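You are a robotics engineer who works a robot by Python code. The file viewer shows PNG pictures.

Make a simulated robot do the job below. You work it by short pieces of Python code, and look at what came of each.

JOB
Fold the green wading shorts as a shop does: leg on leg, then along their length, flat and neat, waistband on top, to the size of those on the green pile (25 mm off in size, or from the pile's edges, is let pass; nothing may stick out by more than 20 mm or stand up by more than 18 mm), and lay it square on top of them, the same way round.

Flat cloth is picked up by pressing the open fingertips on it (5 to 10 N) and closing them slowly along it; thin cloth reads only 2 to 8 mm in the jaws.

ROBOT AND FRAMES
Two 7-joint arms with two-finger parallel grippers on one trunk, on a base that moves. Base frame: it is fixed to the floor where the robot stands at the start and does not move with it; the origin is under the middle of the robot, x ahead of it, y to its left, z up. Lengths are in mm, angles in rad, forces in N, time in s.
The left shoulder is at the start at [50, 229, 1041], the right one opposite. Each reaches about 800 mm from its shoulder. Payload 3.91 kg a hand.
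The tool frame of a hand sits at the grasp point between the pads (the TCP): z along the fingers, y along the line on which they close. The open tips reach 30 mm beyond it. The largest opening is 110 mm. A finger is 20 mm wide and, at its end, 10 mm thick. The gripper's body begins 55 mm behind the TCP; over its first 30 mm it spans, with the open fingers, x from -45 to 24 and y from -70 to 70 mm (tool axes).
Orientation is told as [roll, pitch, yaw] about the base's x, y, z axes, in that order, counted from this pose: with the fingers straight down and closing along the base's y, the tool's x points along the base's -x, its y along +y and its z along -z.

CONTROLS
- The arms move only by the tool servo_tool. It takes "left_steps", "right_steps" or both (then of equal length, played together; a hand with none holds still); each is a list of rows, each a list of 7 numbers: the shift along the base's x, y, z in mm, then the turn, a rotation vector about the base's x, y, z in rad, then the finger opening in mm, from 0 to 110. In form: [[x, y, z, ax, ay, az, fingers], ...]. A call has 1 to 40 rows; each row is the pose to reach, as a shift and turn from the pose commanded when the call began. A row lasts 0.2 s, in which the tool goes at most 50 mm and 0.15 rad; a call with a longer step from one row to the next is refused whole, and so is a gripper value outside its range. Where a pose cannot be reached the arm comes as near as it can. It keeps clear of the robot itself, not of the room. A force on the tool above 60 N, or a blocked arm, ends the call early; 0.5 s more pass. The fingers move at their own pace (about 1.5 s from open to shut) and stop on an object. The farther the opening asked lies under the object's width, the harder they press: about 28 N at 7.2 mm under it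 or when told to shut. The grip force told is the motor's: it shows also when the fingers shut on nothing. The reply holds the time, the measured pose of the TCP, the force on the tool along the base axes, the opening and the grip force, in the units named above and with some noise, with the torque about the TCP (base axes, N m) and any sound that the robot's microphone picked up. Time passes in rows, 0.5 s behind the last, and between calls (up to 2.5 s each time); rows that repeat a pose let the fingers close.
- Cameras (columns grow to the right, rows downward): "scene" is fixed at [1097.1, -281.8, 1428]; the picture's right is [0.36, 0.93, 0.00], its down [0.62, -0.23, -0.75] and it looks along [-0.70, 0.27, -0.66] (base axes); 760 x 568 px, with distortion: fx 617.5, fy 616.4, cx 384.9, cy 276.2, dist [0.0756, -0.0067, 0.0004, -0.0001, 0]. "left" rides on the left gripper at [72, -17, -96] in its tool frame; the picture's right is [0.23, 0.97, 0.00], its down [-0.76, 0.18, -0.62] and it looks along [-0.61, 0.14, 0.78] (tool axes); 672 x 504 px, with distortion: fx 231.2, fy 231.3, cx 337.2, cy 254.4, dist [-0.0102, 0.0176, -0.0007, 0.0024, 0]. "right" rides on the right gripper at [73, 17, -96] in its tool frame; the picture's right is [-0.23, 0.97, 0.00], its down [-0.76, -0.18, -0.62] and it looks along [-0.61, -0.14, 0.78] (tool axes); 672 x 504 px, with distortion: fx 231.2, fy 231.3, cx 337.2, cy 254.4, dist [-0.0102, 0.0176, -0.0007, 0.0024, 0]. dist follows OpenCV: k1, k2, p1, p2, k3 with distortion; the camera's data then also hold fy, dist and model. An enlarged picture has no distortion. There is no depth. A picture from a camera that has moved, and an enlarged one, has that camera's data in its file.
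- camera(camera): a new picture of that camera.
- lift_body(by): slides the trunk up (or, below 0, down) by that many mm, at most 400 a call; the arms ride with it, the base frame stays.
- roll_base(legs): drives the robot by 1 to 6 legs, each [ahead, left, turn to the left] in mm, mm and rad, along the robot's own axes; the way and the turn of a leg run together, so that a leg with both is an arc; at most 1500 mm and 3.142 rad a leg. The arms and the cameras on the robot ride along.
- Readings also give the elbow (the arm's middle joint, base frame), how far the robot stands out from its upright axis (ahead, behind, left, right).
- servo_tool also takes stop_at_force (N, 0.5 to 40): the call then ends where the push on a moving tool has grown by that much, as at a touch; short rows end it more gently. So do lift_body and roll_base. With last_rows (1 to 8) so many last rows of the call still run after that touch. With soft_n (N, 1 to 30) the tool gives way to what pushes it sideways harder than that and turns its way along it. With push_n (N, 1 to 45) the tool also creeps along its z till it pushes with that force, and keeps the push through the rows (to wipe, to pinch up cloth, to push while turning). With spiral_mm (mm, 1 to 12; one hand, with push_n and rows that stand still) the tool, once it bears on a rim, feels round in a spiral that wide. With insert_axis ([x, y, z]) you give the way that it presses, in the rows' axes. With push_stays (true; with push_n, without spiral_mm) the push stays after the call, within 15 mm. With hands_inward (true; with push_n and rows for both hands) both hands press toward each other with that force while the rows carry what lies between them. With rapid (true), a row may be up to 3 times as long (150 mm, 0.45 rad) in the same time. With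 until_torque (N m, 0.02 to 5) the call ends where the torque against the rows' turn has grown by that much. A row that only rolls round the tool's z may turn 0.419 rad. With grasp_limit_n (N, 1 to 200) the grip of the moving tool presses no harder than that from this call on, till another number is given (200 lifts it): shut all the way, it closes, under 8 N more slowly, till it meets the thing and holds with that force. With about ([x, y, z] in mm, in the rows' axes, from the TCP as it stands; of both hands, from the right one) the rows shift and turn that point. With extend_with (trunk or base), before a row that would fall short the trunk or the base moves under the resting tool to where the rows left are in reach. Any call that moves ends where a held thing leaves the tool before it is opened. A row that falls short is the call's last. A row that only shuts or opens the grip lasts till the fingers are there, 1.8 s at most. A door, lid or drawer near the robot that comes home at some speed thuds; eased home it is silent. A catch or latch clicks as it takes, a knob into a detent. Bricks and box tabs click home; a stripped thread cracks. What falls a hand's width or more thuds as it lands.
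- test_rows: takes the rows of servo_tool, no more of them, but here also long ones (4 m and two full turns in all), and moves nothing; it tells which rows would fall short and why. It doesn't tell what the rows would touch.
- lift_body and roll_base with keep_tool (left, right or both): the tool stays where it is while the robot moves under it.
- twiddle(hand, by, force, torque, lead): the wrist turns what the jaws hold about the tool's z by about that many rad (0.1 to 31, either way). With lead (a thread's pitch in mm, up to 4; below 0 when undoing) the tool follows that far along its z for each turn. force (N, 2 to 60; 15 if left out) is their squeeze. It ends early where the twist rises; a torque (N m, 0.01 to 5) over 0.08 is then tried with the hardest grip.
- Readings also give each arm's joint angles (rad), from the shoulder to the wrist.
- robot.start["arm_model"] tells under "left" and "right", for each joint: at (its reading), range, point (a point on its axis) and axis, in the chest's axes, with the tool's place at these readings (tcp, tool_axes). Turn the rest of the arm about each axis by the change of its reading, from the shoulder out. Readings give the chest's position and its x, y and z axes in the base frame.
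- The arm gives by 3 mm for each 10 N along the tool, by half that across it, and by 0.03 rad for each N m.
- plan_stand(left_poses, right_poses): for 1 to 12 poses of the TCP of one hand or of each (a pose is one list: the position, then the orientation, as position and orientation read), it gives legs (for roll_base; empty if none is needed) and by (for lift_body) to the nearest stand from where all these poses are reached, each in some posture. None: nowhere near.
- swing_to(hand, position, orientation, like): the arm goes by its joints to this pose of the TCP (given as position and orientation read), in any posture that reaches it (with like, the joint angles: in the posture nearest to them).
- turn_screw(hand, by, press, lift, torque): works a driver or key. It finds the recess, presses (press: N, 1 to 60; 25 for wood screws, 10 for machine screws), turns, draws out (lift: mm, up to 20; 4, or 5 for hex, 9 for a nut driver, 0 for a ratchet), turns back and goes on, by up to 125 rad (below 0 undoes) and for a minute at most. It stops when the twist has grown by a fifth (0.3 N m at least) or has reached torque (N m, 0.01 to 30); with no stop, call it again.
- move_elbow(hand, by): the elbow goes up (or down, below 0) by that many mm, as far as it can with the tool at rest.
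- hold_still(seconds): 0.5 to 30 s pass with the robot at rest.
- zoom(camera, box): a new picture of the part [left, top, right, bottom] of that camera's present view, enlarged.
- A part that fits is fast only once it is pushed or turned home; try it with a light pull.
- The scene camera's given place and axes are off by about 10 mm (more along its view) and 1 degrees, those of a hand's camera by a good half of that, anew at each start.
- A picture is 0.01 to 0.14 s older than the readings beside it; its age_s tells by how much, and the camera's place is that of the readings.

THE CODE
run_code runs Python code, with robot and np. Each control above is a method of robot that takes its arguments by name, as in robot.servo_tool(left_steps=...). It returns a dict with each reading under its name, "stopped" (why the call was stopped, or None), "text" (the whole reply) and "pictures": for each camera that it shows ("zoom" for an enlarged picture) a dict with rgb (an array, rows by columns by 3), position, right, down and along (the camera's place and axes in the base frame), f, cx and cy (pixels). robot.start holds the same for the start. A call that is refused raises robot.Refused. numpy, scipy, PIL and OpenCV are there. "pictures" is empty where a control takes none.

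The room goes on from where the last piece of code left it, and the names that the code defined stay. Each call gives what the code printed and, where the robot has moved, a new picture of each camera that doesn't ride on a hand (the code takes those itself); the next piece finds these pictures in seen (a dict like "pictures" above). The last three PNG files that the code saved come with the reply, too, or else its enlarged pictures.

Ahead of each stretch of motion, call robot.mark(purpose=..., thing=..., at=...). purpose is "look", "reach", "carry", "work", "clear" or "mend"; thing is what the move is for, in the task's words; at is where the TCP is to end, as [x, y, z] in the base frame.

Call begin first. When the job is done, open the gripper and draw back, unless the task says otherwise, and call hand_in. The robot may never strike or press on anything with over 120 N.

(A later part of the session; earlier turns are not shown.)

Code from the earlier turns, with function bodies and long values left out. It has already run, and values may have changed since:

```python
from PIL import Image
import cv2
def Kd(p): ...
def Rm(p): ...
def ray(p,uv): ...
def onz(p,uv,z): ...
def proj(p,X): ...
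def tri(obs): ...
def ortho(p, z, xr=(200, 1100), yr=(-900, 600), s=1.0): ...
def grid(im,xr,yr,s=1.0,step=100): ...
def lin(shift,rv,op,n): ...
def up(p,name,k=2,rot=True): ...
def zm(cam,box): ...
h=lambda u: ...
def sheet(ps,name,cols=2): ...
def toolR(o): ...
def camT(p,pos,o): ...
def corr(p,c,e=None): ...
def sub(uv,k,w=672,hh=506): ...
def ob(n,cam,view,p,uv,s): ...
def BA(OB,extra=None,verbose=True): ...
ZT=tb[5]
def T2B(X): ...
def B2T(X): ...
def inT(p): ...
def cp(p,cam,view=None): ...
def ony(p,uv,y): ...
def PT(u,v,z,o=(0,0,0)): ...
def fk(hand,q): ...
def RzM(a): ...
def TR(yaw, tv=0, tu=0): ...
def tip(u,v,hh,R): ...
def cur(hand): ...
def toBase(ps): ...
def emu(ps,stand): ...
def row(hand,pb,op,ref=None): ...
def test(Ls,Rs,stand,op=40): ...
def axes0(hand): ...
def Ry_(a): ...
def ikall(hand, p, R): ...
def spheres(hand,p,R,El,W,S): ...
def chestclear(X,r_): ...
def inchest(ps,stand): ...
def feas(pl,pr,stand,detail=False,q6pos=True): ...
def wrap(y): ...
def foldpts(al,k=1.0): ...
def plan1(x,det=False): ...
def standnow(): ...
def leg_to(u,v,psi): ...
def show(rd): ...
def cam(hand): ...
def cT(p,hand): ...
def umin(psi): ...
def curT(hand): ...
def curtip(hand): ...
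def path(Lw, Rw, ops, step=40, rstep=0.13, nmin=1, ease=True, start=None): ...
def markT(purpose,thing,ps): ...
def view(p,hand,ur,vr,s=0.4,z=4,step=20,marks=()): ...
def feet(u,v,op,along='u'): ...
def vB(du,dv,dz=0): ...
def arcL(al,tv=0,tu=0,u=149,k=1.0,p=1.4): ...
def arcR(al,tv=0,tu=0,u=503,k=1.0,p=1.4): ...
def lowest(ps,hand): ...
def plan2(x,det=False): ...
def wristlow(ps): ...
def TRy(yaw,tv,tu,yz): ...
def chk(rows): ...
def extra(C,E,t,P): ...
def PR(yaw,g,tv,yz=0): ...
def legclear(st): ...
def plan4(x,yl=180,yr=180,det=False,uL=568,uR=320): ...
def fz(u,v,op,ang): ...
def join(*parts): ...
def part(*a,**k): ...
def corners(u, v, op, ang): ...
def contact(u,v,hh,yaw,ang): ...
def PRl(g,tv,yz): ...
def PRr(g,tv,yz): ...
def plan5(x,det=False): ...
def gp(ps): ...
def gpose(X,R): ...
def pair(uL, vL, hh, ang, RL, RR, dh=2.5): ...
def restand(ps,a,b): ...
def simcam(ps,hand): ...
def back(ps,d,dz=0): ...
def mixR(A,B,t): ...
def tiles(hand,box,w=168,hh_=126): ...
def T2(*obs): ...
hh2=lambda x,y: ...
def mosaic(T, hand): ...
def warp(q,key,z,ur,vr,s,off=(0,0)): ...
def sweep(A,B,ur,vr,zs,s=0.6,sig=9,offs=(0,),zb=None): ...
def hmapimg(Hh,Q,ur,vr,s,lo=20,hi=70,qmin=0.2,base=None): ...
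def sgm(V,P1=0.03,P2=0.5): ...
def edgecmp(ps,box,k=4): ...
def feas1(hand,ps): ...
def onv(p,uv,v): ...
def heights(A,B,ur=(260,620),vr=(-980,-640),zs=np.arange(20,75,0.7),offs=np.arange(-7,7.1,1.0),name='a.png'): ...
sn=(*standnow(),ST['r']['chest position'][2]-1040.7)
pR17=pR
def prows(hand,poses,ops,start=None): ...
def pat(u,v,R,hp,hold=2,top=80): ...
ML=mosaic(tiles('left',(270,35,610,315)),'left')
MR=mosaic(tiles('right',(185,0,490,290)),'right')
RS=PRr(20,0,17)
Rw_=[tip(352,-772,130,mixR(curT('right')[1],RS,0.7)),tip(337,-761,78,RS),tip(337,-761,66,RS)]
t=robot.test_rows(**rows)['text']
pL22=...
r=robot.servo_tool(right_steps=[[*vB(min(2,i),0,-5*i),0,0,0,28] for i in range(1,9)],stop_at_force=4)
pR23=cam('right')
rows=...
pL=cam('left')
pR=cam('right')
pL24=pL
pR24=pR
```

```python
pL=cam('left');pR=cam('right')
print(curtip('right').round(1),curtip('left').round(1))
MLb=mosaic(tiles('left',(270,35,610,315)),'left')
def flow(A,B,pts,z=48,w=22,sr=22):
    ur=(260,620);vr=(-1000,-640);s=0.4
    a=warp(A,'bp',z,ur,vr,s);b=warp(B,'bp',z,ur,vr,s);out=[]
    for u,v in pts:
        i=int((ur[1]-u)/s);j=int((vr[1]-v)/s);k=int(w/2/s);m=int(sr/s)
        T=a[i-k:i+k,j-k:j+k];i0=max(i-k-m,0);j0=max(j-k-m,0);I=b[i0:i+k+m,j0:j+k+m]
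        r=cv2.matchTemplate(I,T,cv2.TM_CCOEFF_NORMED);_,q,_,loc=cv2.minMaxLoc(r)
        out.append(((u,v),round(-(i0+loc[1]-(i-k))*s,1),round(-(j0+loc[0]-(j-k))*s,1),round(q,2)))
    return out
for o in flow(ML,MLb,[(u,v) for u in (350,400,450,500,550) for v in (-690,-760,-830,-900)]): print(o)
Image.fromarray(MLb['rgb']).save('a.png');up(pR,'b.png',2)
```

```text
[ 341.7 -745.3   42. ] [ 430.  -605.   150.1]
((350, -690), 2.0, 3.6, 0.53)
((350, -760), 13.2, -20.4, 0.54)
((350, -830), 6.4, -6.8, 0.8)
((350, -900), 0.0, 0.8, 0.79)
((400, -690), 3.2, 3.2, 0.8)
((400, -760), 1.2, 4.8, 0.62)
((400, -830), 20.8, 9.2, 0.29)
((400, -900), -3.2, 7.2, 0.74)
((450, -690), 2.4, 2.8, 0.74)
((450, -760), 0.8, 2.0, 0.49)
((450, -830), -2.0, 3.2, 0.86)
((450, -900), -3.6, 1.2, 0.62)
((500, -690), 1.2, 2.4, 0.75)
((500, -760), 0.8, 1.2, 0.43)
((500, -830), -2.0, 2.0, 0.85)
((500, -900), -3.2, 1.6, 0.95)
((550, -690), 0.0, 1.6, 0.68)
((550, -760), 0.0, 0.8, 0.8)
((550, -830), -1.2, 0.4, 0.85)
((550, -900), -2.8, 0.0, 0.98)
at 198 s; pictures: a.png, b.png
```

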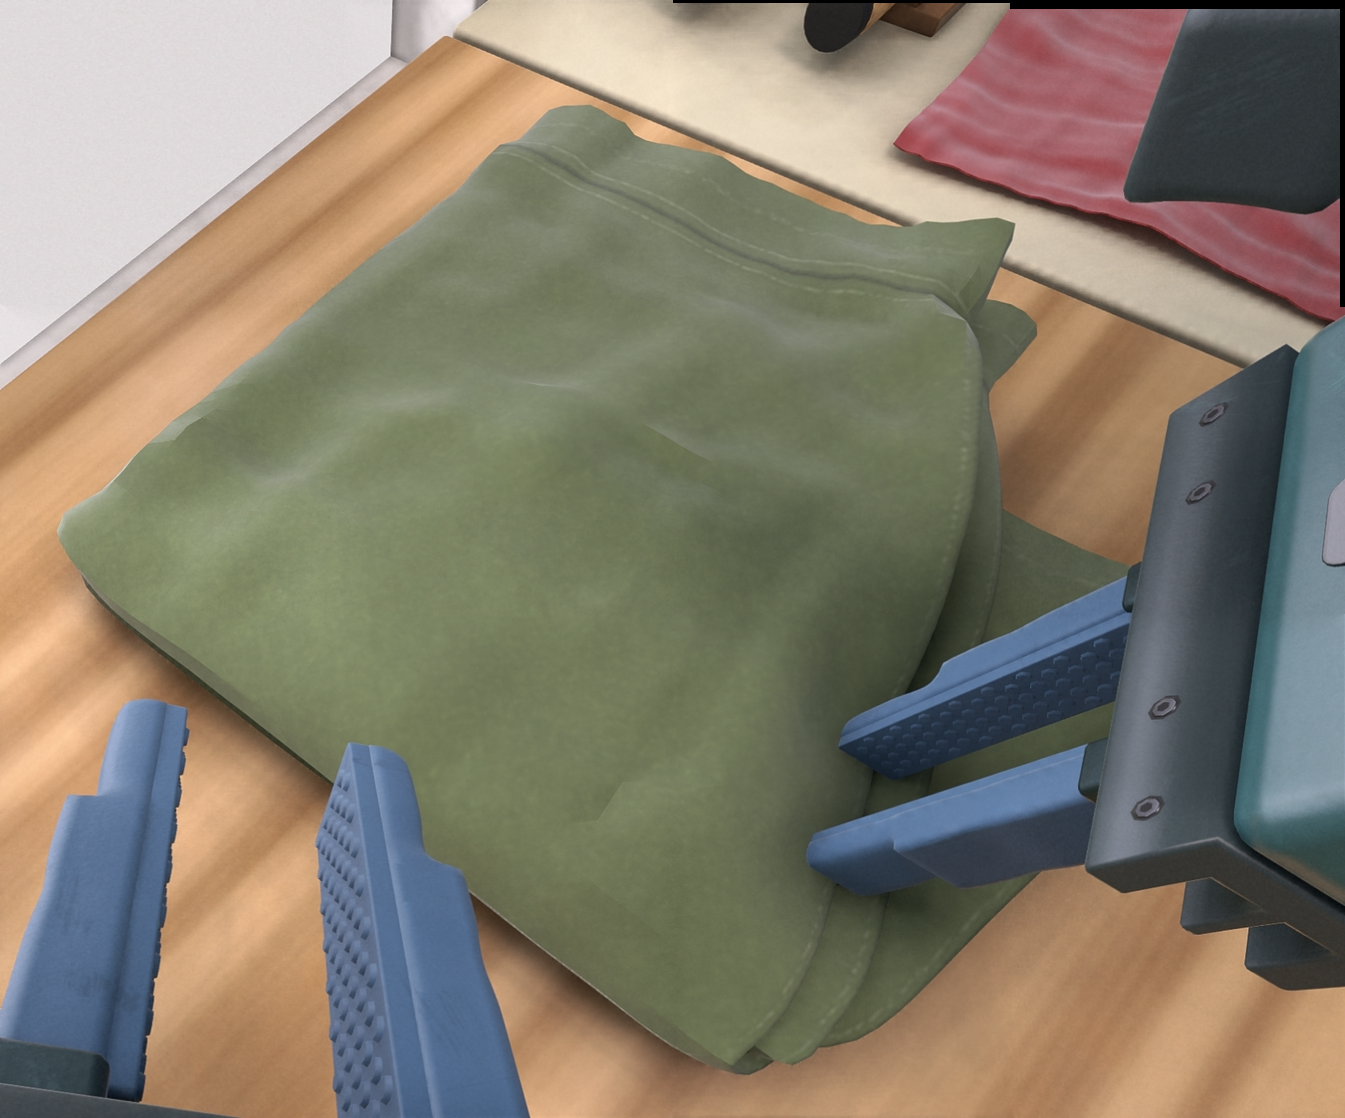

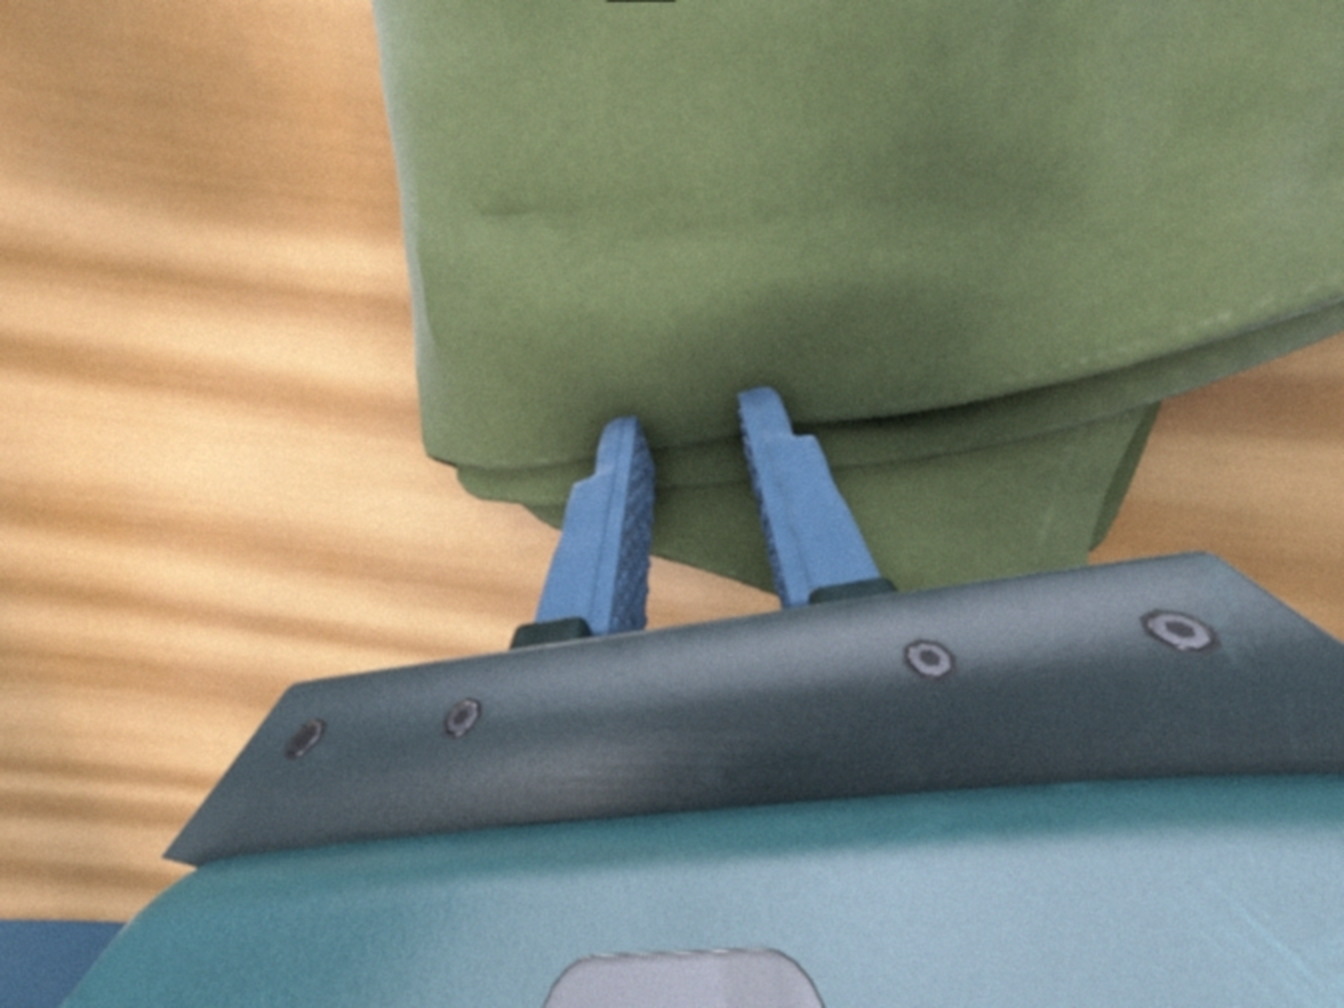

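```python
markT('work','green wading shorts',tip(342.5,-737,38,RS))
rows=[[*vB(0,0,-3),0,0,0,28],[*vB(0,0,-5.5),0,0,0,28]]+[[*vB(d*0.12,d,-5.5),0,0,0,28] for d in (2,4.5,7,9)]
show(robot.servo_tool(right_steps=rows))
pL=cam('left');pR=cam('right');pL25=pL;pR25=pR
MLc=mosaic(tiles('left',(270,35,610,315)),'left')
for o in flow(MLb,MLc,[(u,v) for u in (350,400,450,550) for v in (-690,-830,-900)]): print(o)
Image.fromarray(np.vstack([view(p,'right',(280,420),(-980,-640),0.27,z=44,step=10) for p in (pR24,pR25)])).save('b.png')
Image.fromarray(np.hstack([view(pL24,'left',(260,620),(-1000,-640),0.5,z=48),view(pL,'left',(260,620),(-1000,-640),0.5,z=48)])).save('c.png')
```

```text
t 199.2 stopped None stand [-199.9 -637.4   25.3] chest z 1167.6
left tip [ 429.9 -605.2  150.2] z [ 0.62 -0.61 -0.5 ] y [-0.78 -0.56 -0.29] op 24.5 gf 0.0 F [-0.4, 0.0, 0.2] q [ 1.79 -0.32 -2.58  0.95 -1.98 -0.35  0.82]
right tip [ 342.8 -735.8   38.3] z [ 0.33  0.1  -0.94] y [ 0.29 -0.96  0.  ] op 27.6 gf 0.1 F [0.2, -3.4, 3.2] q [ 1.65  1.16 -2.11  2.02 -2.12  0.99  1.22]
  > right joints allow a turn about the tool's z of: [1.745, -4.363]
  > stands out: [610.0, 300.0, 300.0, 580.0]
  > stops so far: 1
((350, -690), 0.4, 6.0, 0.41)
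((350, -830), 1.6, -1.2, 0.84)
((350, -900), -0.4, -19.6, 0.56)
((400, -690), 1.6, 5.6, 0.54)
((400, -830), -2.8, 9.6, 0.44)
((400, -900), -4.8, 6.4, 0.91)
((450, -690), 1.2, 4.0, 0.82)
((450, -830), -2.8, 5.6, 0.84)
((450, -900), -6.0, 5.2, 0.96)
((550, -690), 0.4, 2.4, 0.52)
((550, -830), -2.4, 1.2, 0.85)
((550, -900), -6.4, 0.0, 0.96)
at 201 s; pictures: scene, b.png, c.png
```

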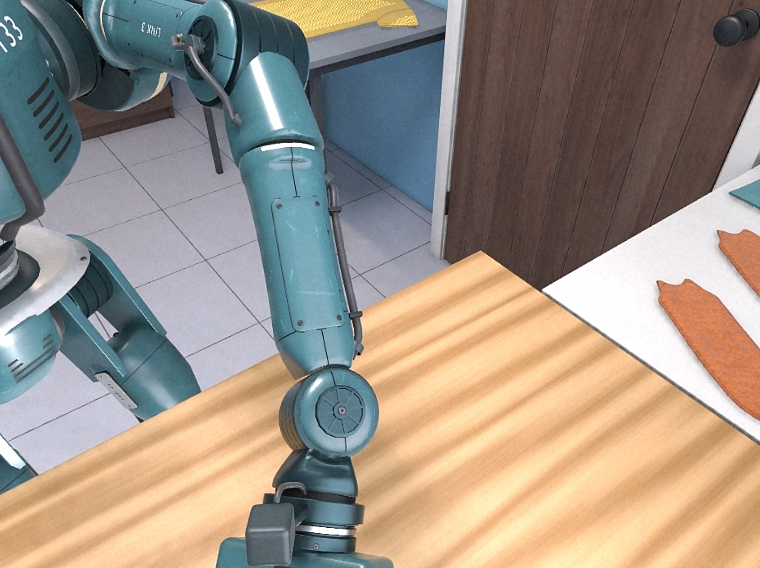

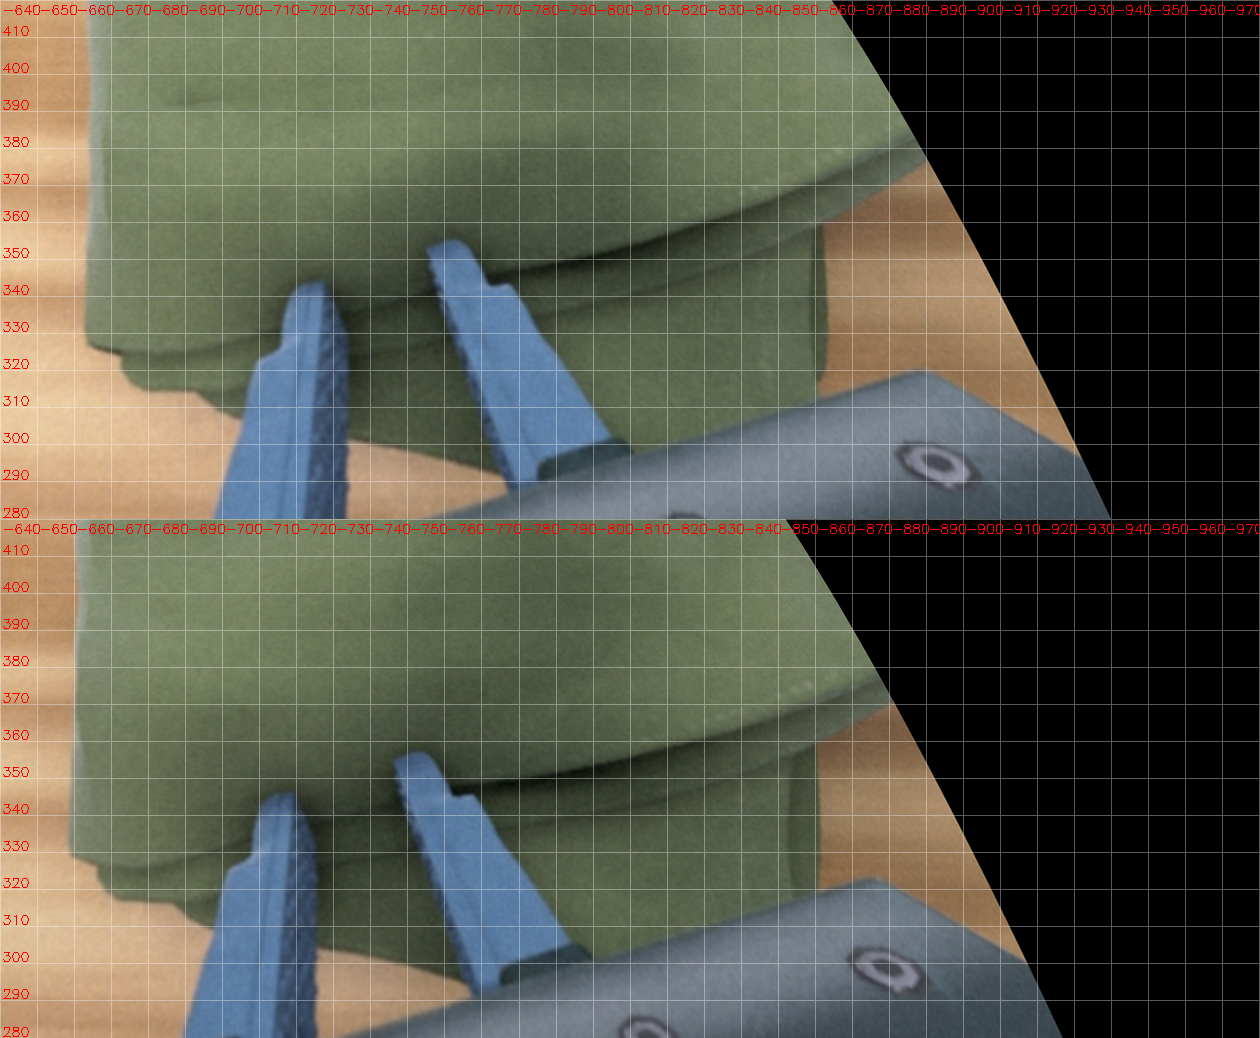

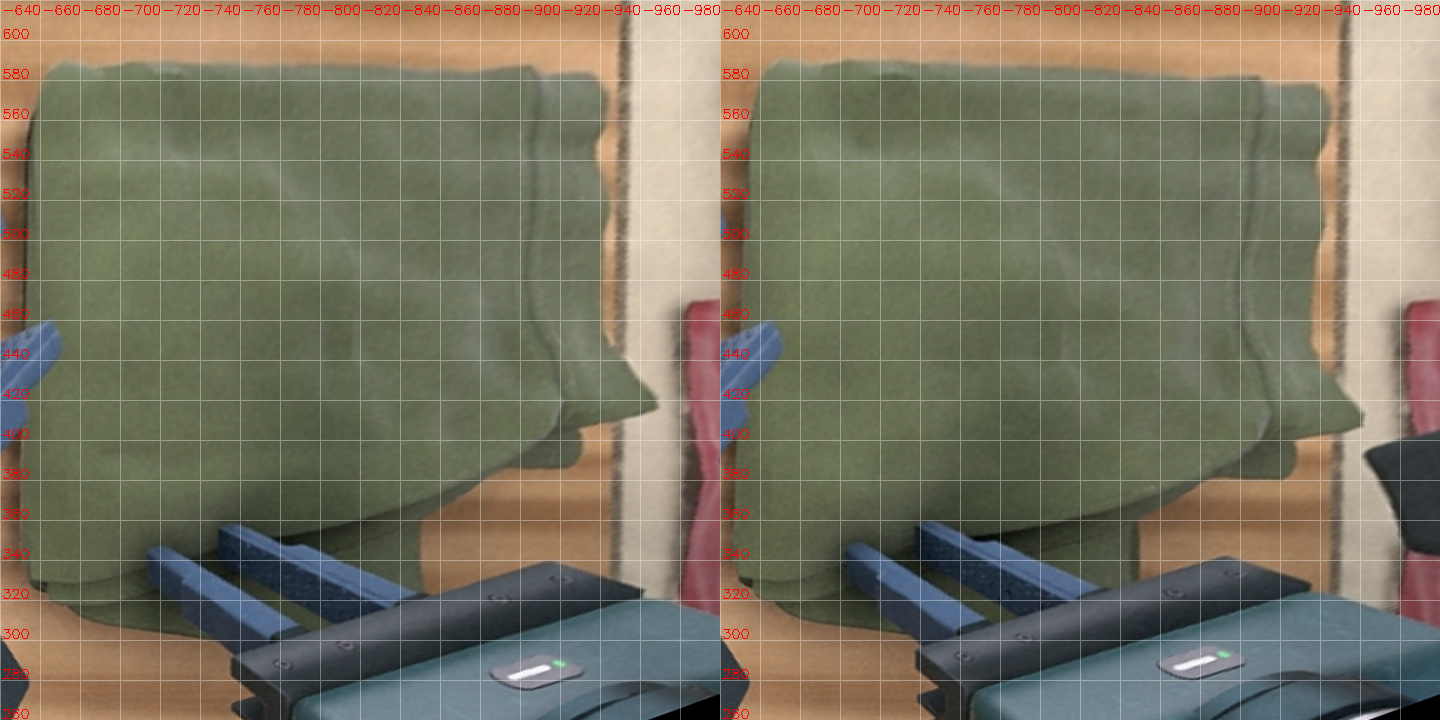

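```python
markT('mend','green wading shorts',tip(344,-751,37,RS))
rows=[[*vB(d*0.1,-d,-1.5),0,0,0,28] for d in (1.5,4.5,8,11.5,15)]
show(robot.servo_tool(right_steps=rows))
pL=cam('left');pR=cam('right');pL26=pL;pR26=pR
MLd=mosaic(tiles('left',(270,35,610,315)),'left')
for o in flow(MLc,MLd,[(u,v) for u in (350,400,450,550) for v in (-690,-830,-900)]): print(o)
Image.fromarray(np.vstack([view(p,'right',(280,420),(-980,-640),0.27,z=44,step=10) for p in (pR25,pR26)])).save('b.png')
Image.fromarray(np.hstack([view(pL22,'left',(260,620),(-1000,-640),0.5,z=48),view(pL,'left',(260,620),(-1000,-640),0.5,z=48)])).save('c.png')
```

```text
t 202.6 stopped None stand [-199.9 -637.4   25.3] chest z 1167.6
left tip [ 429.9 -604.8  150.3] z [ 0.62 -0.61 -0.49] y [-0.78 -0.56 -0.29] op 24.5 gf 0.2 F [-0.4, 0.0, 0.1] q [ 1.79 -0.32 -2.58  0.95 -1.98 -0.35  0.82]
right tip [ 344.  -747.8   37.5] z [ 0.33  0.11 -0.94] y [ 0.3  -0.95 -0.  ] op 27.4 gf 0.1 F [-1.6, 1.0, 3.9] q [ 1.64  1.2  -2.11  2.03 -2.12  0.97  1.18]
  > right joints allow a turn about the tool's z of: [1.92, -4.189]
  > stands out: [610.0, 300.0, 300.0, 580.0]
  > stops so far: 1
((350, -690), 3.6, -20.0, 0.29)
((350, -830), 1.6, -5.6, 0.78)
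((350, -900), 1.6, -16.8, 0.87)
((400, -690), -4.0, -4.8, 0.46)
((400, -830), 6.8, 18.8, 0.35)
((400, -900), 2.8, -9.2, 0.85)
((450, -690), -3.2, -2.8, 0.77)
((450, -830), 1.6, -3.2, 0.65)
((450, -900), 3.2, 0.4, 0.85)
((550, -690), 0.8, -2.4, 0.38)
((550, -830), 0.8, -1.2, 0.86)
((550, -900), 2.0, -0.8, 0.98)
at 203 s; pictures: scene, b.png, c.png
```

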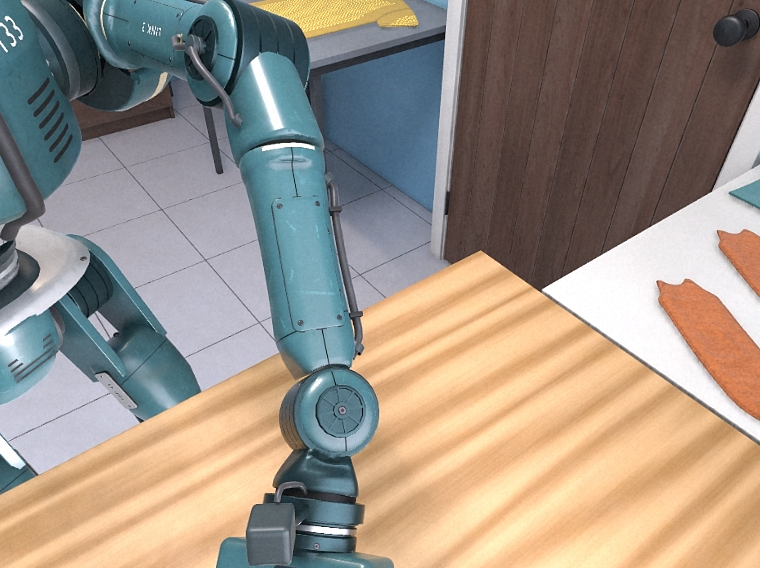

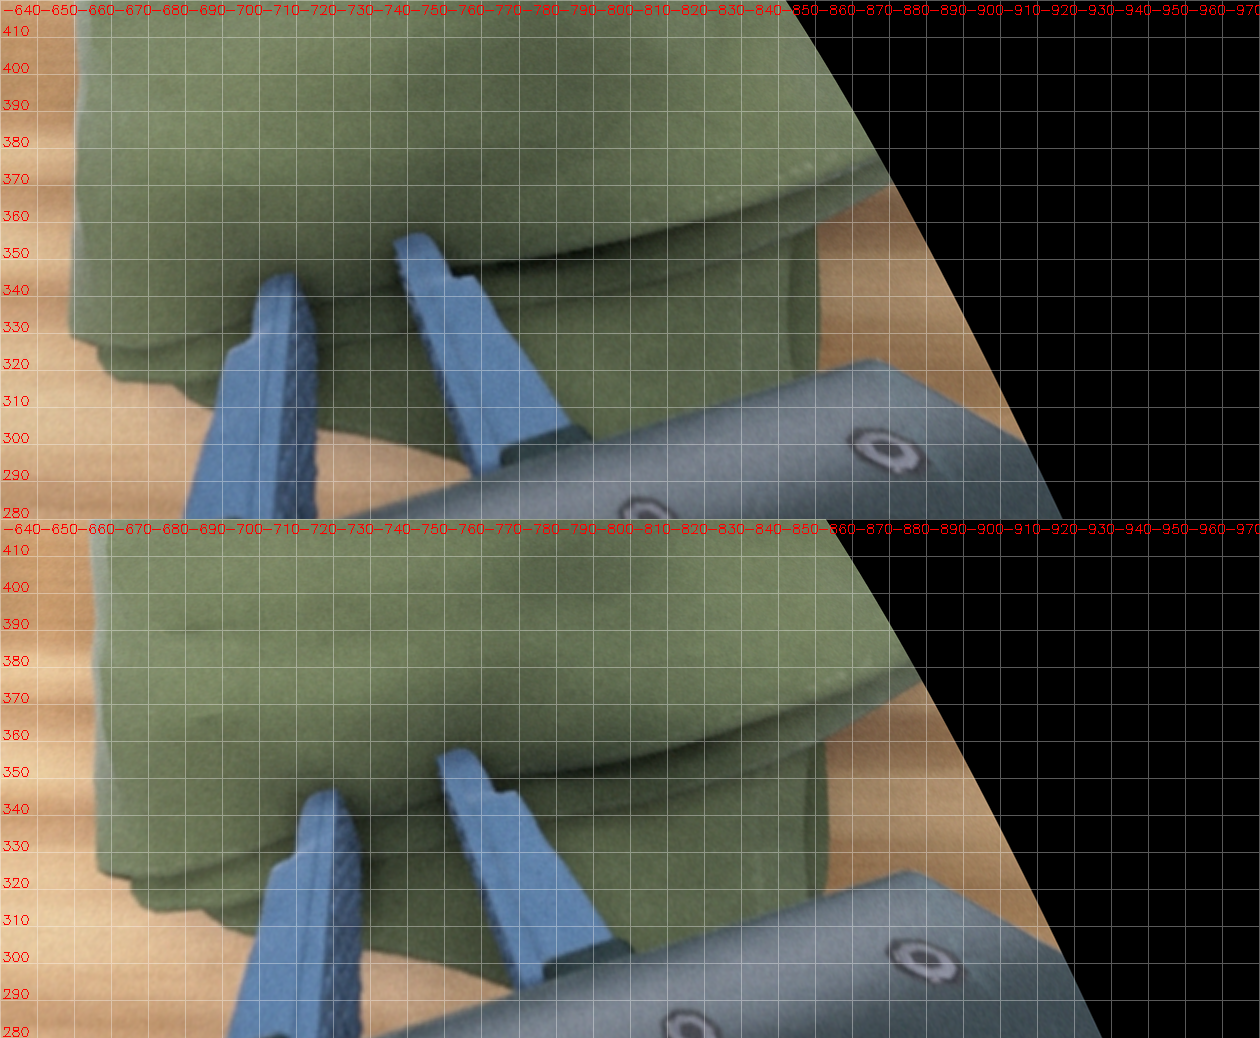

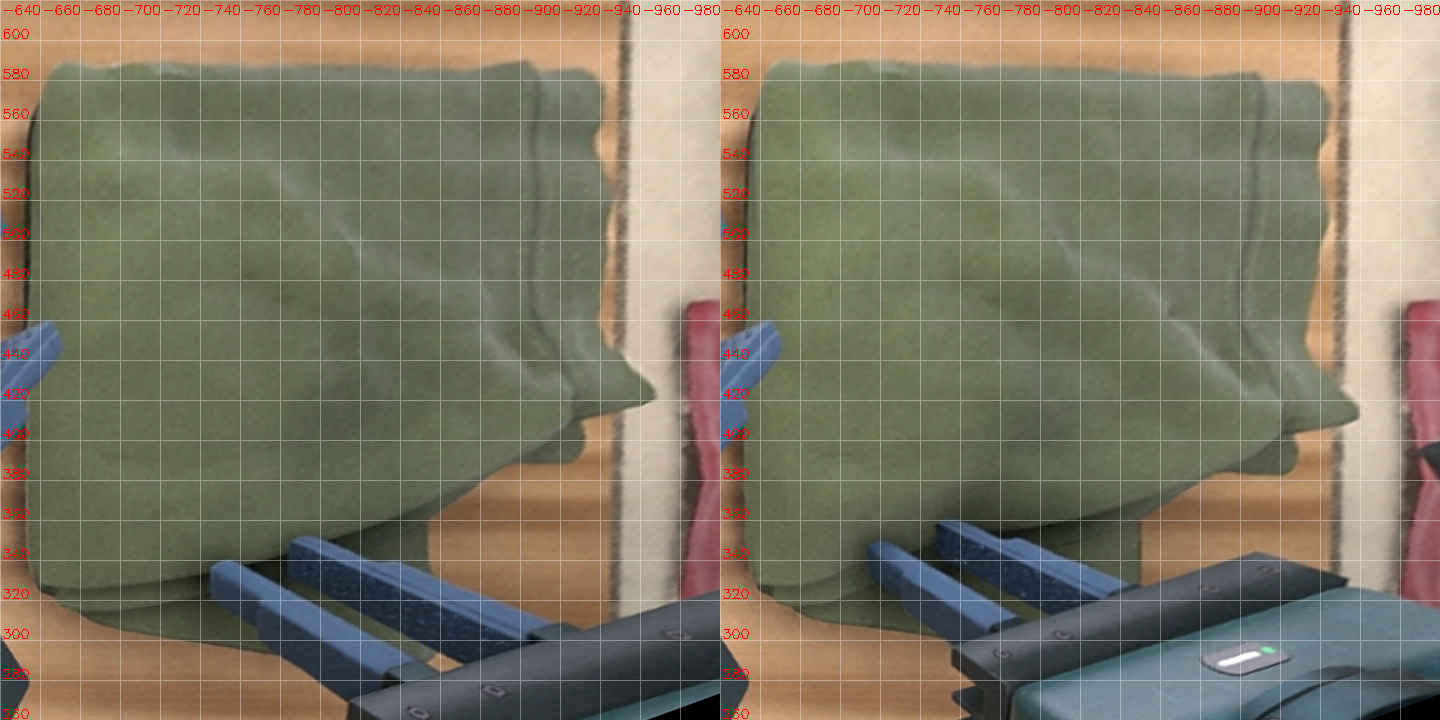

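```python
markT('work','green wading shorts',tip(346,-757,37,RS))
rows=[[*vB(d*0.25,-d,0),0,0,0,28] for d in (2.5,6,9)]+[[*vB(2.5,-9.5,z),0,0,0,28] for z in (4,10,26)]
s0=curT('right');s0=(s0[0]+[0,-3,-3],s0[1])
e=(s0[0]+[2.5,-9.5,26],s0[1])
RC=tip(392,-868,120,PRr(24,0,0))
p2=part(None,[tip(356,-785,98,mixR(RS,RC[1],0.3)),RC],{'right':28},step=38,start={'right':e})
rows+=prows('right',p2[0]['right'],[28]*len(p2[0]['right']),s0)
t=robot.test_rows(right_steps=rows)['text'];print(t)
show(robot.servo_tool(right_steps=rows))
pL=cam('left');pR=cam('right');pL27=pL;pR27=pR
MLe=mosaic(tiles('left',(270,35,610,315)),'left')
for o in flow(ML,MLe,[(u,v) for u in (350,400,450,550) for v in (-690,-830,-900)]): print(o)
print(cT(pR,'right')['position']-[0,0,ZT])
Image.fromarray(view(pR,'right',(260,620),(-1030,-630),0.36,z=44,step=20)).save('b.png')
Image.fromarray(MLe['rgb']).save('a.png')
Image.fromarray(np.hstack([view(pL22,'left',(260,620),(-1000,-640),0.5,z=48),view(pL,'left',(260,620),(-1000,-640),0.5,z=48)])).save('c.png')
```

```text
every row is in reach
t 206.2 stopped None stand [-199.9 -637.4   25.3] chest z 1167.6
left tip [ 430.1 -605.1  150. ] z [ 0.62 -0.61 -0.5 ] y [-0.78 -0.56 -0.29] op 24.5 gf 0.1 F [-0.4, 0.0, 0.0] q [ 1.79 -0.32 -2.58  0.95 -1.98 -0.35  0.82]
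right tip [ 391.7 -867.7  120. ] z [ 0.4  -0.01 -0.92] y [-0. -1.  0.] op 27.6 gf 0.0 F [-0.5, -0.9, 0.3] q [ 1.78  1.52 -1.96  1.99 -2.    1.17  1.03]
  > right joints allow a turn about the tool's z of: [1.92, -4.014]
  > stands out: [610.0, 300.0, 300.0, 600.0]
  > stops so far: 1
((350, -690), 0.4, 2.8, 0.67)
((350, -830), 6.0, -3.2, 0.82)
((350, -900), 0.0, 0.0, 0.91)
((400, -690), 0.8, 3.2, 0.77)
((400, -830), -1.6, 5.6, 0.47)
((400, -900), -4.4, 3.2, 0.86)
((450, -690), 1.2, 2.8, 0.81)
((450, -830), 14.8, -4.4, 0.32)
((450, -900), -3.6, -2.8, 0.59)
((550, -690), 1.2, 0.4, 0.67)
((550, -830), -2.8, 0.0, 0.81)
((550, -900), -6.0, -1.2, 0.97)
[ 404.5574 -876.4563  254.468 ]
at 206 s; pictures: scene, b.png, a.png, c.png
```

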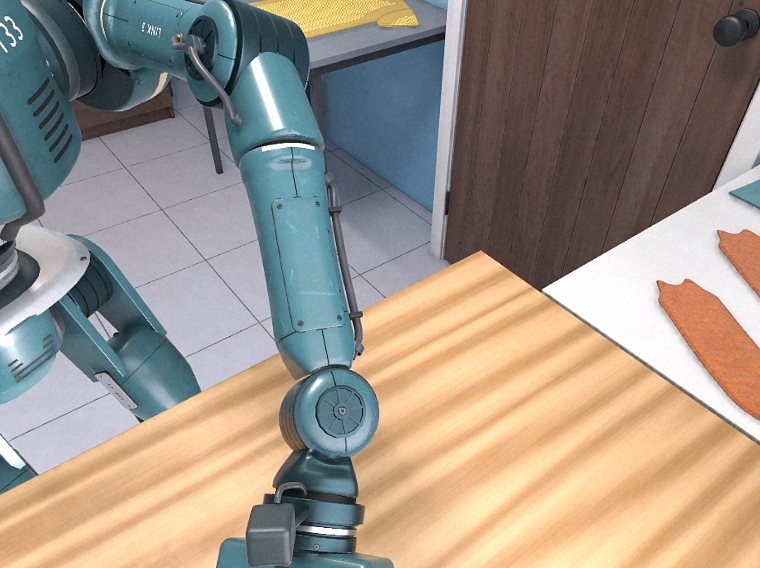

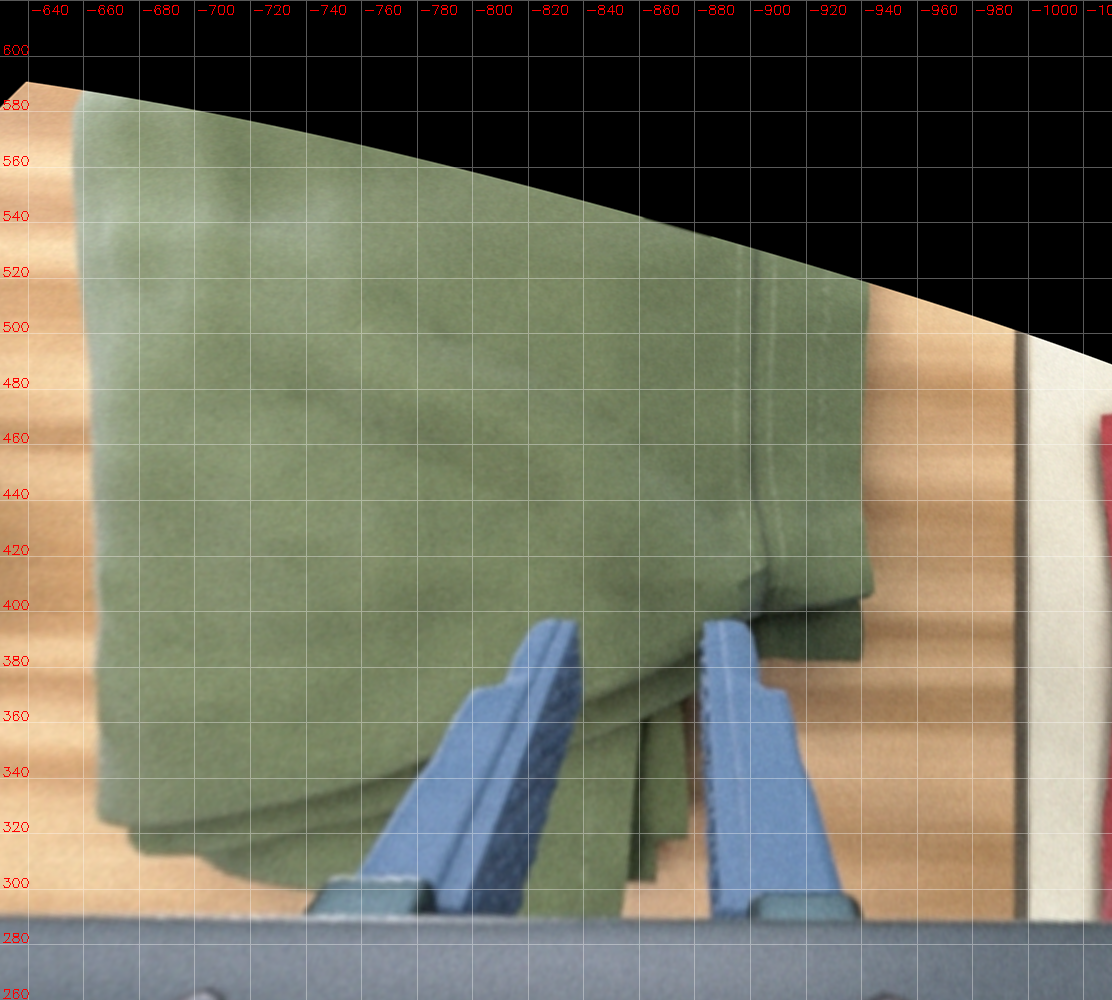

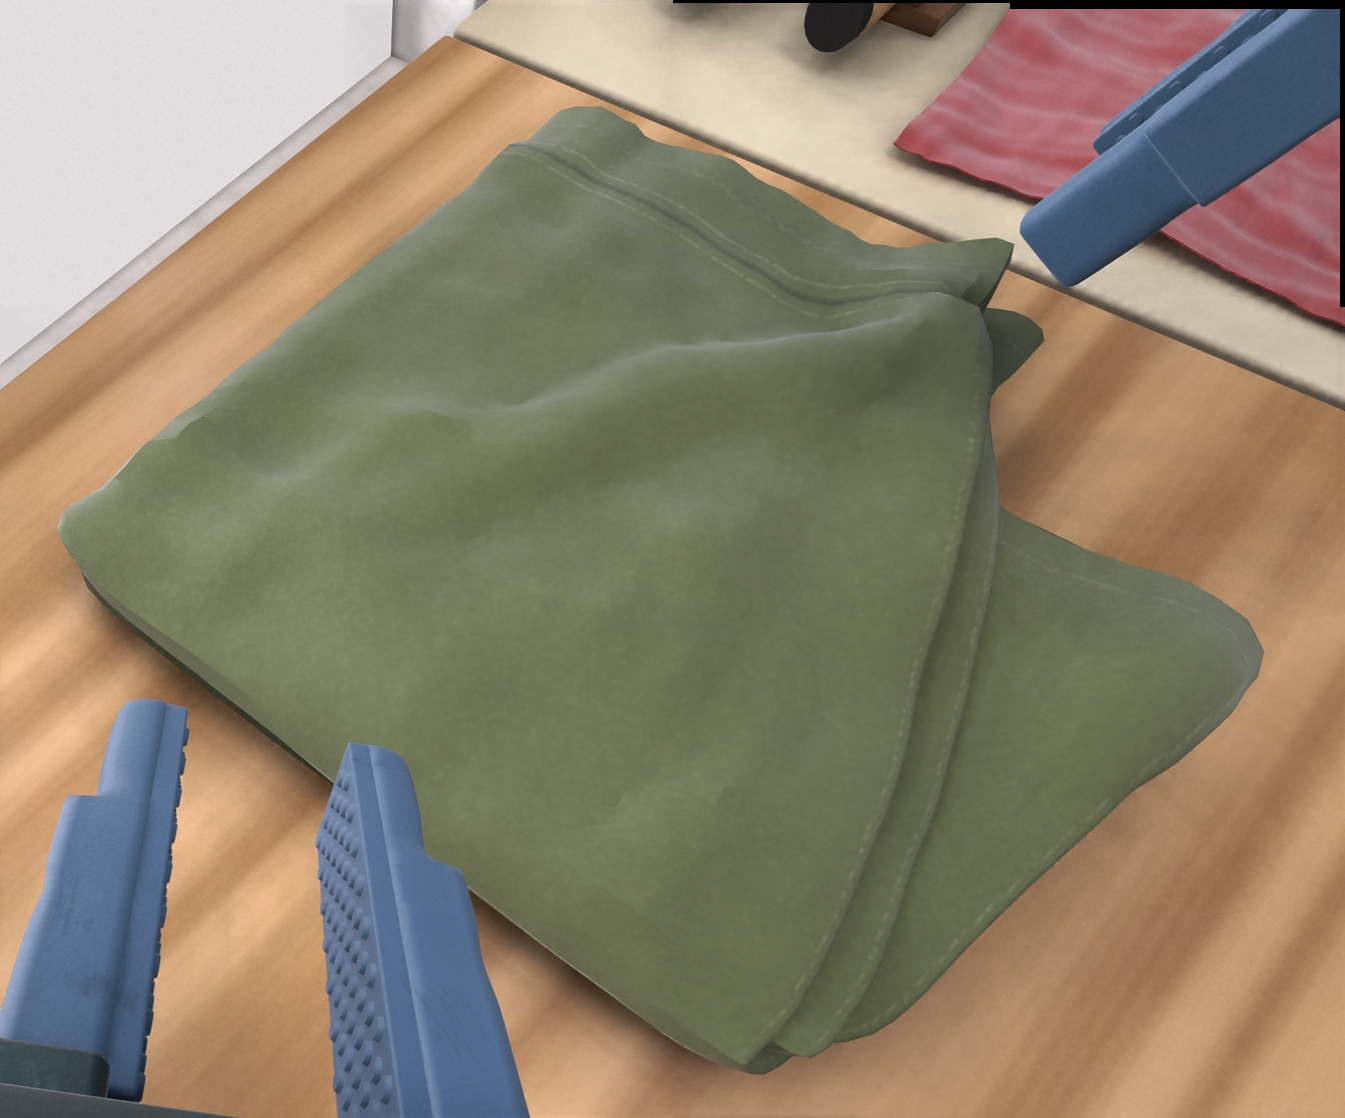

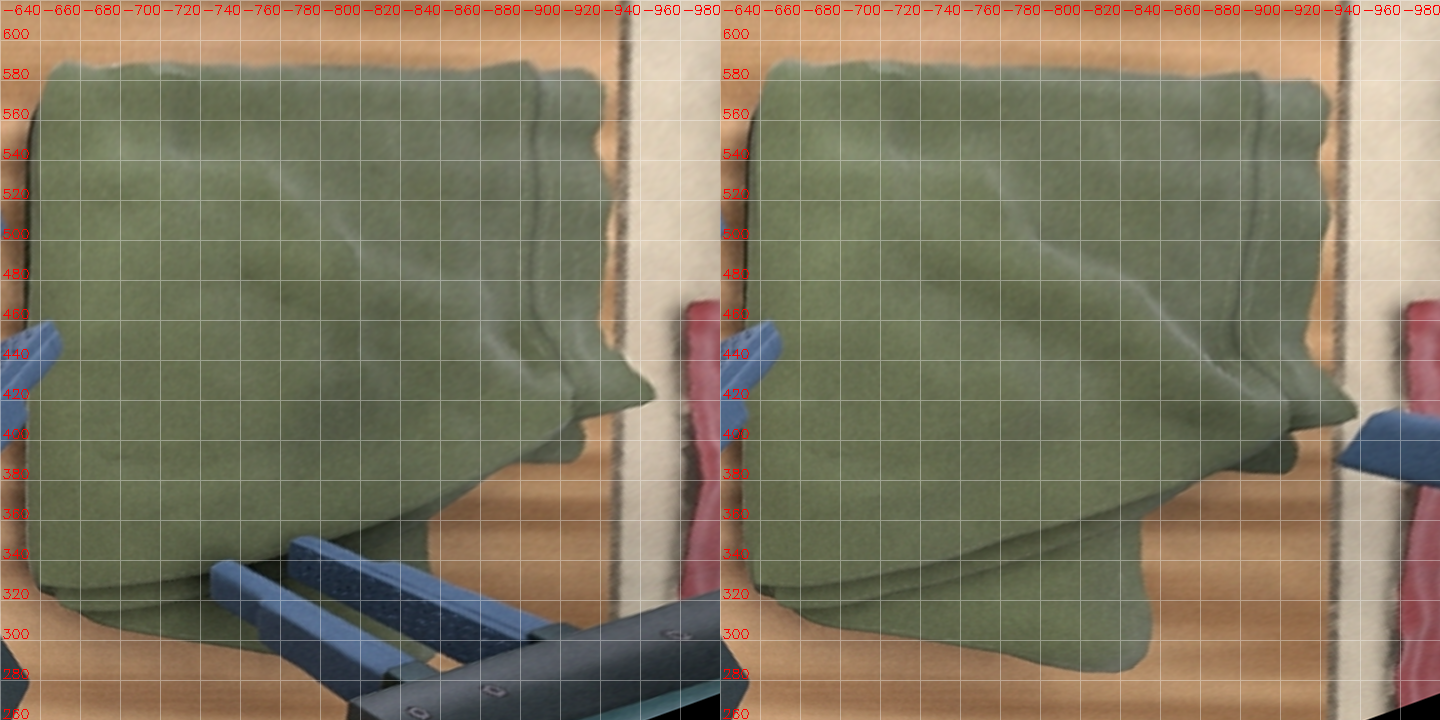

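```python
RP=PRr(24,0,0)
p1=part(None,[tip(500,-800,112,RP),tip(576,-752,80,RP),tip(582,-748,58,RP)],{'right':28},step=40)
poses=p1[0]['right']+[tip(582,-748,z,RP) for z in (48,41,37,36)]+[tip(582+d*0.05,-748+d,36,RP) for d in (2.5,6,10,14,17)]
rows=prows('right',poses,[28]*len(poses))
t=robot.test_rows(right_steps=rows)['text'];print(t)
if t.startswith('every'):
    markT('work','green wading shorts',poses[-1])
    show(robot.servo_tool(right_steps=rows))
    pL=cam('left');pR=cam('right');pL28=pL;pR28=pR
    MLf=mosaic(tiles('left',(270,35,610,315)),'left')
    for o in flow(MLe,MLf,[(u,v) for u in (350,400,450,520) for v in (-690,-830,-900)]): print(o)
    Image.fromarray(np.vstack([view(p,'right',(520,620),(-900,-620),0.27,z=45,step=10) for p in (pR17,pR28)])).save('b.png')
    Image.fromarray(np.hstack([view(pL27,'left',(260,620),(-1000,-640),0.5,z=48),view(pL,'left',(260,620),(-1000,-640),0.5,z=48)])).save('c.png')
```

```text
every row is in reach
t 210.1 stopped None stand [-199.9 -637.4   25.3] chest z 1167.6
left tip [ 429.9 -605.2  150.3] z [ 0.62 -0.61 -0.49] y [-0.78 -0.56 -0.29] op 24.5 gf 0.1 F [-0.4, -0.1, 0.1] q [ 1.79 -0.32 -2.58  0.95 -1.98 -0.35  0.82]
right tip [ 583.7 -732.7   36.8] z [ 0.41 -0.01 -0.91] y [-0.01 -1.    0.  ] op 27.4 gf 0.0 F [0.6, -3.1, 3.4] q [ 1.47  0.65 -1.94  0.84 -1.65  0.87  0.77]
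  > right joints allow a turn about the tool's z of: [2.269, -3.665]
  > stands out: [690.0, 300.0, 300.0, 470.0]
  > stops so far: 1
((350, -690), -0.4, 0.8, 0.65)
((350, -830), 2.4, 0.0, 0.71)
((350, -900), 0.0, 0.0, 0.88)
((400, -690), -0.4, 1.2, 0.77)
((400, -830), 7.2, 2.0, 0.36)
((400, -900), 13.2, 2.4, 0.83)
((450, -690), -0.4, 2.0, 0.75)
((450, -830), 14.8, -10.8, 0.35)
((450, -900), 19.2, -0.4, 0.72)
((520, -690), 0.0, 6.0, 0.57)
((520, -830), 9.2, 10.8, 0.45)
((520, -900), 0.8, 8.0, 0.88)
at 210 s; pictures: scene, b.png, c.png
```

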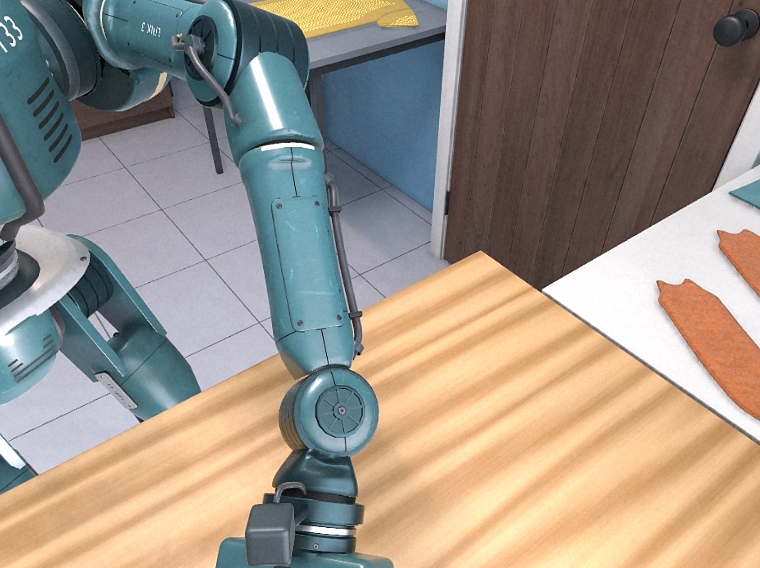

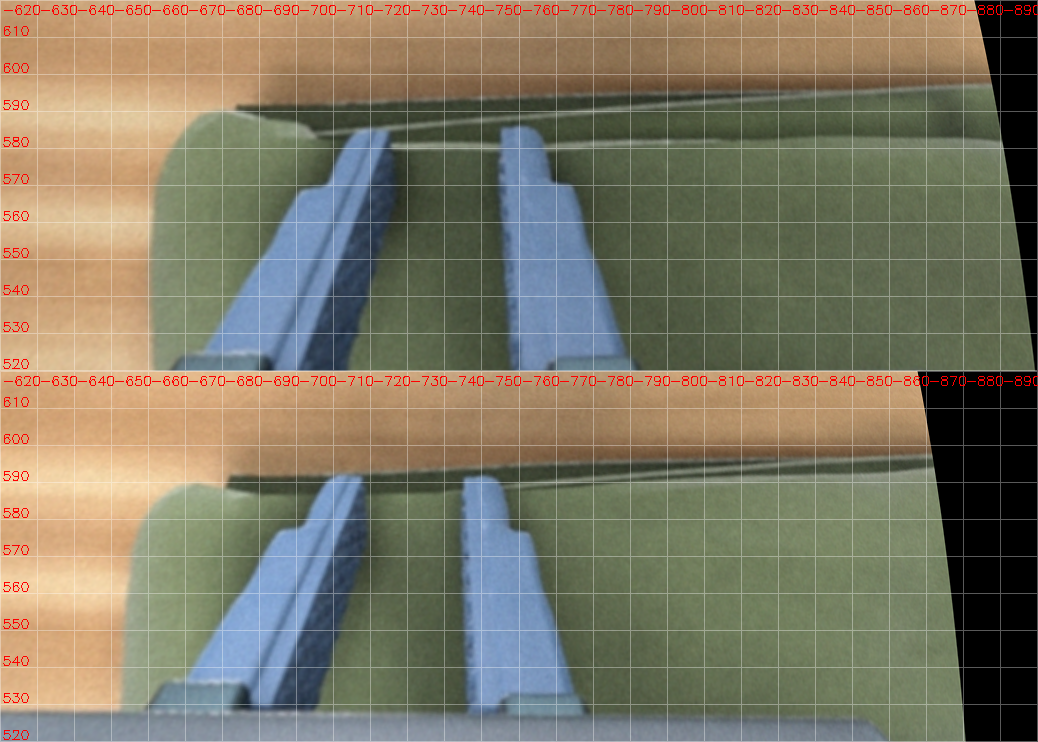

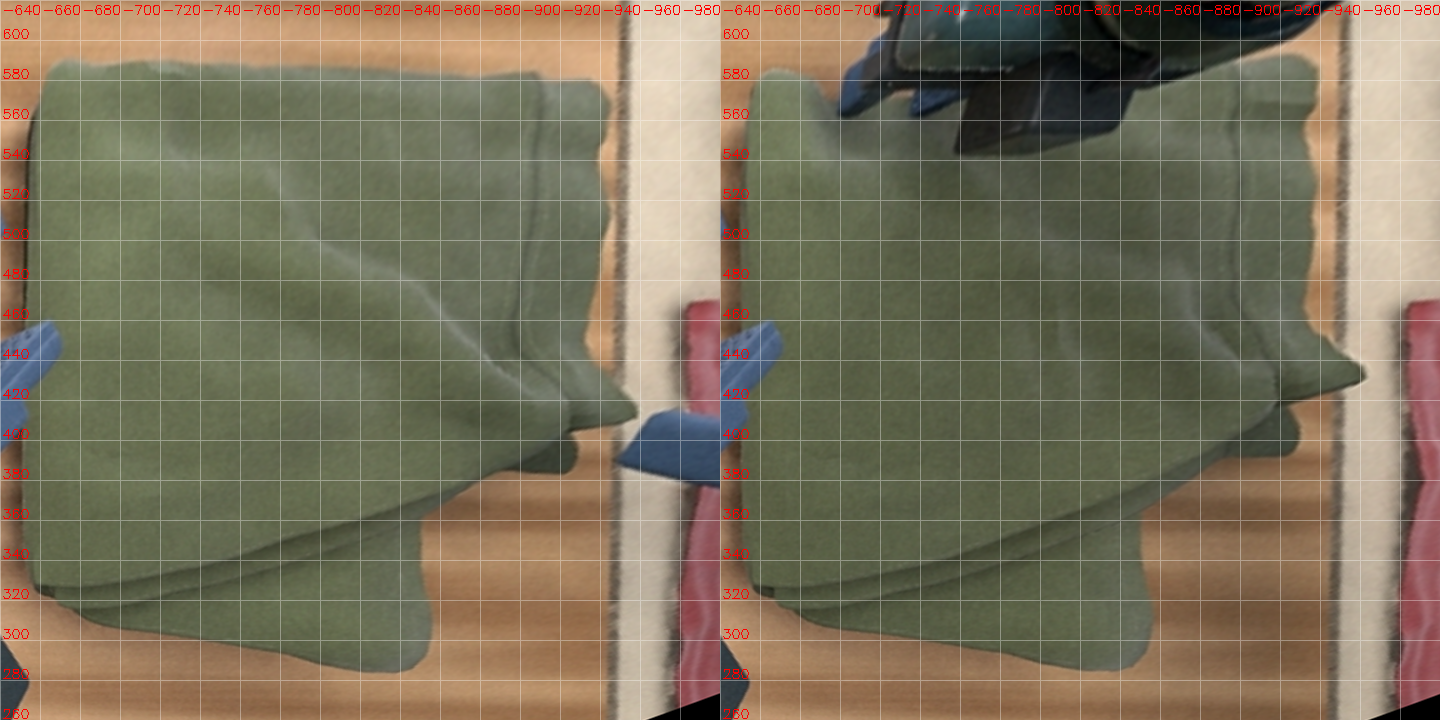

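```python
s0=curT('right');s0=(s0[0]+[0,1.7,-1],s0[1])
pre=[(s0[0]+[0,d,z],s0[1]) for d,z in ((1.5,2),(3,5),(3.5,9),(3.5,16),(3.5,32))]
RC=tip(420,-885,118,PRr(26,0,0))
p2=part(None,[tip(560,-750,98,RP),tip(480,-830,120,RP),RC],{'right':28},step=42,start={'right':pre[-1]})
poses=pre+p2[0]['right'];rows=prows('right',poses,[28]*len(poses),s0)
t=robot.test_rows(right_steps=rows)['text'];print(t)
if t.startswith('every'):
    markT('reach','green wading shorts',RC)
    show(robot.servo_tool(right_steps=rows))
    pL=cam('left');pR=cam('right');pL29=pL;pR29=pR
    MLg=mosaic(tiles('left',(270,35,610,315)),'left');zc29=zm('right',[330,130,490,270])
    print(cT(pR,'right')['position']-[0,0,ZT])
    Image.fromarray(view(pR,'right',(280,620),(-1030,-630),0.36,z=44,step=20)).save('b.png')
    Image.fromarray(MLg['rgb']).save('a.png')
    Image.fromarray(np.hstack([view(pL27,'left',(260,620),(-1000,-640),0.5,z=48),view(pL,'left',(260,620),(-1000,-640),0.5,z=48)])).save('c.png')
```

```text
every row is in reach
t 213.1 stopped None stand [-199.9 -637.4   25.3] chest z 1169.6
left tip [ 430.1 -605.   150. ] z [ 0.62 -0.61 -0.49] y [-0.78 -0.56 -0.29] op 24.5 gf 0.2 F [-0.4, -0.1, 0.1] q [ 1.78 -0.32 -2.58  0.95 -1.98 -0.35  0.82]
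right tip [ 419.  -884.5  118.1] z [ 0.44  0.   -0.9 ] y [ 0.01 -1.    0.  ] op 27.6 gf 0.1 F [-0.3, -0.9, 0.5] q [ 1.8   1.51 -2.    1.9  -2.    1.08  0.95]
  > right joints allow a turn about the tool's z of: [1.92, -3.84]
  > stands out: [610.0, 300.0, 300.0, 600.0]
  > stops so far: 1
[ 426.548  -893.6634  252.9008]
at 213 s; pictures: scene, b.png, a.png, c.png
```

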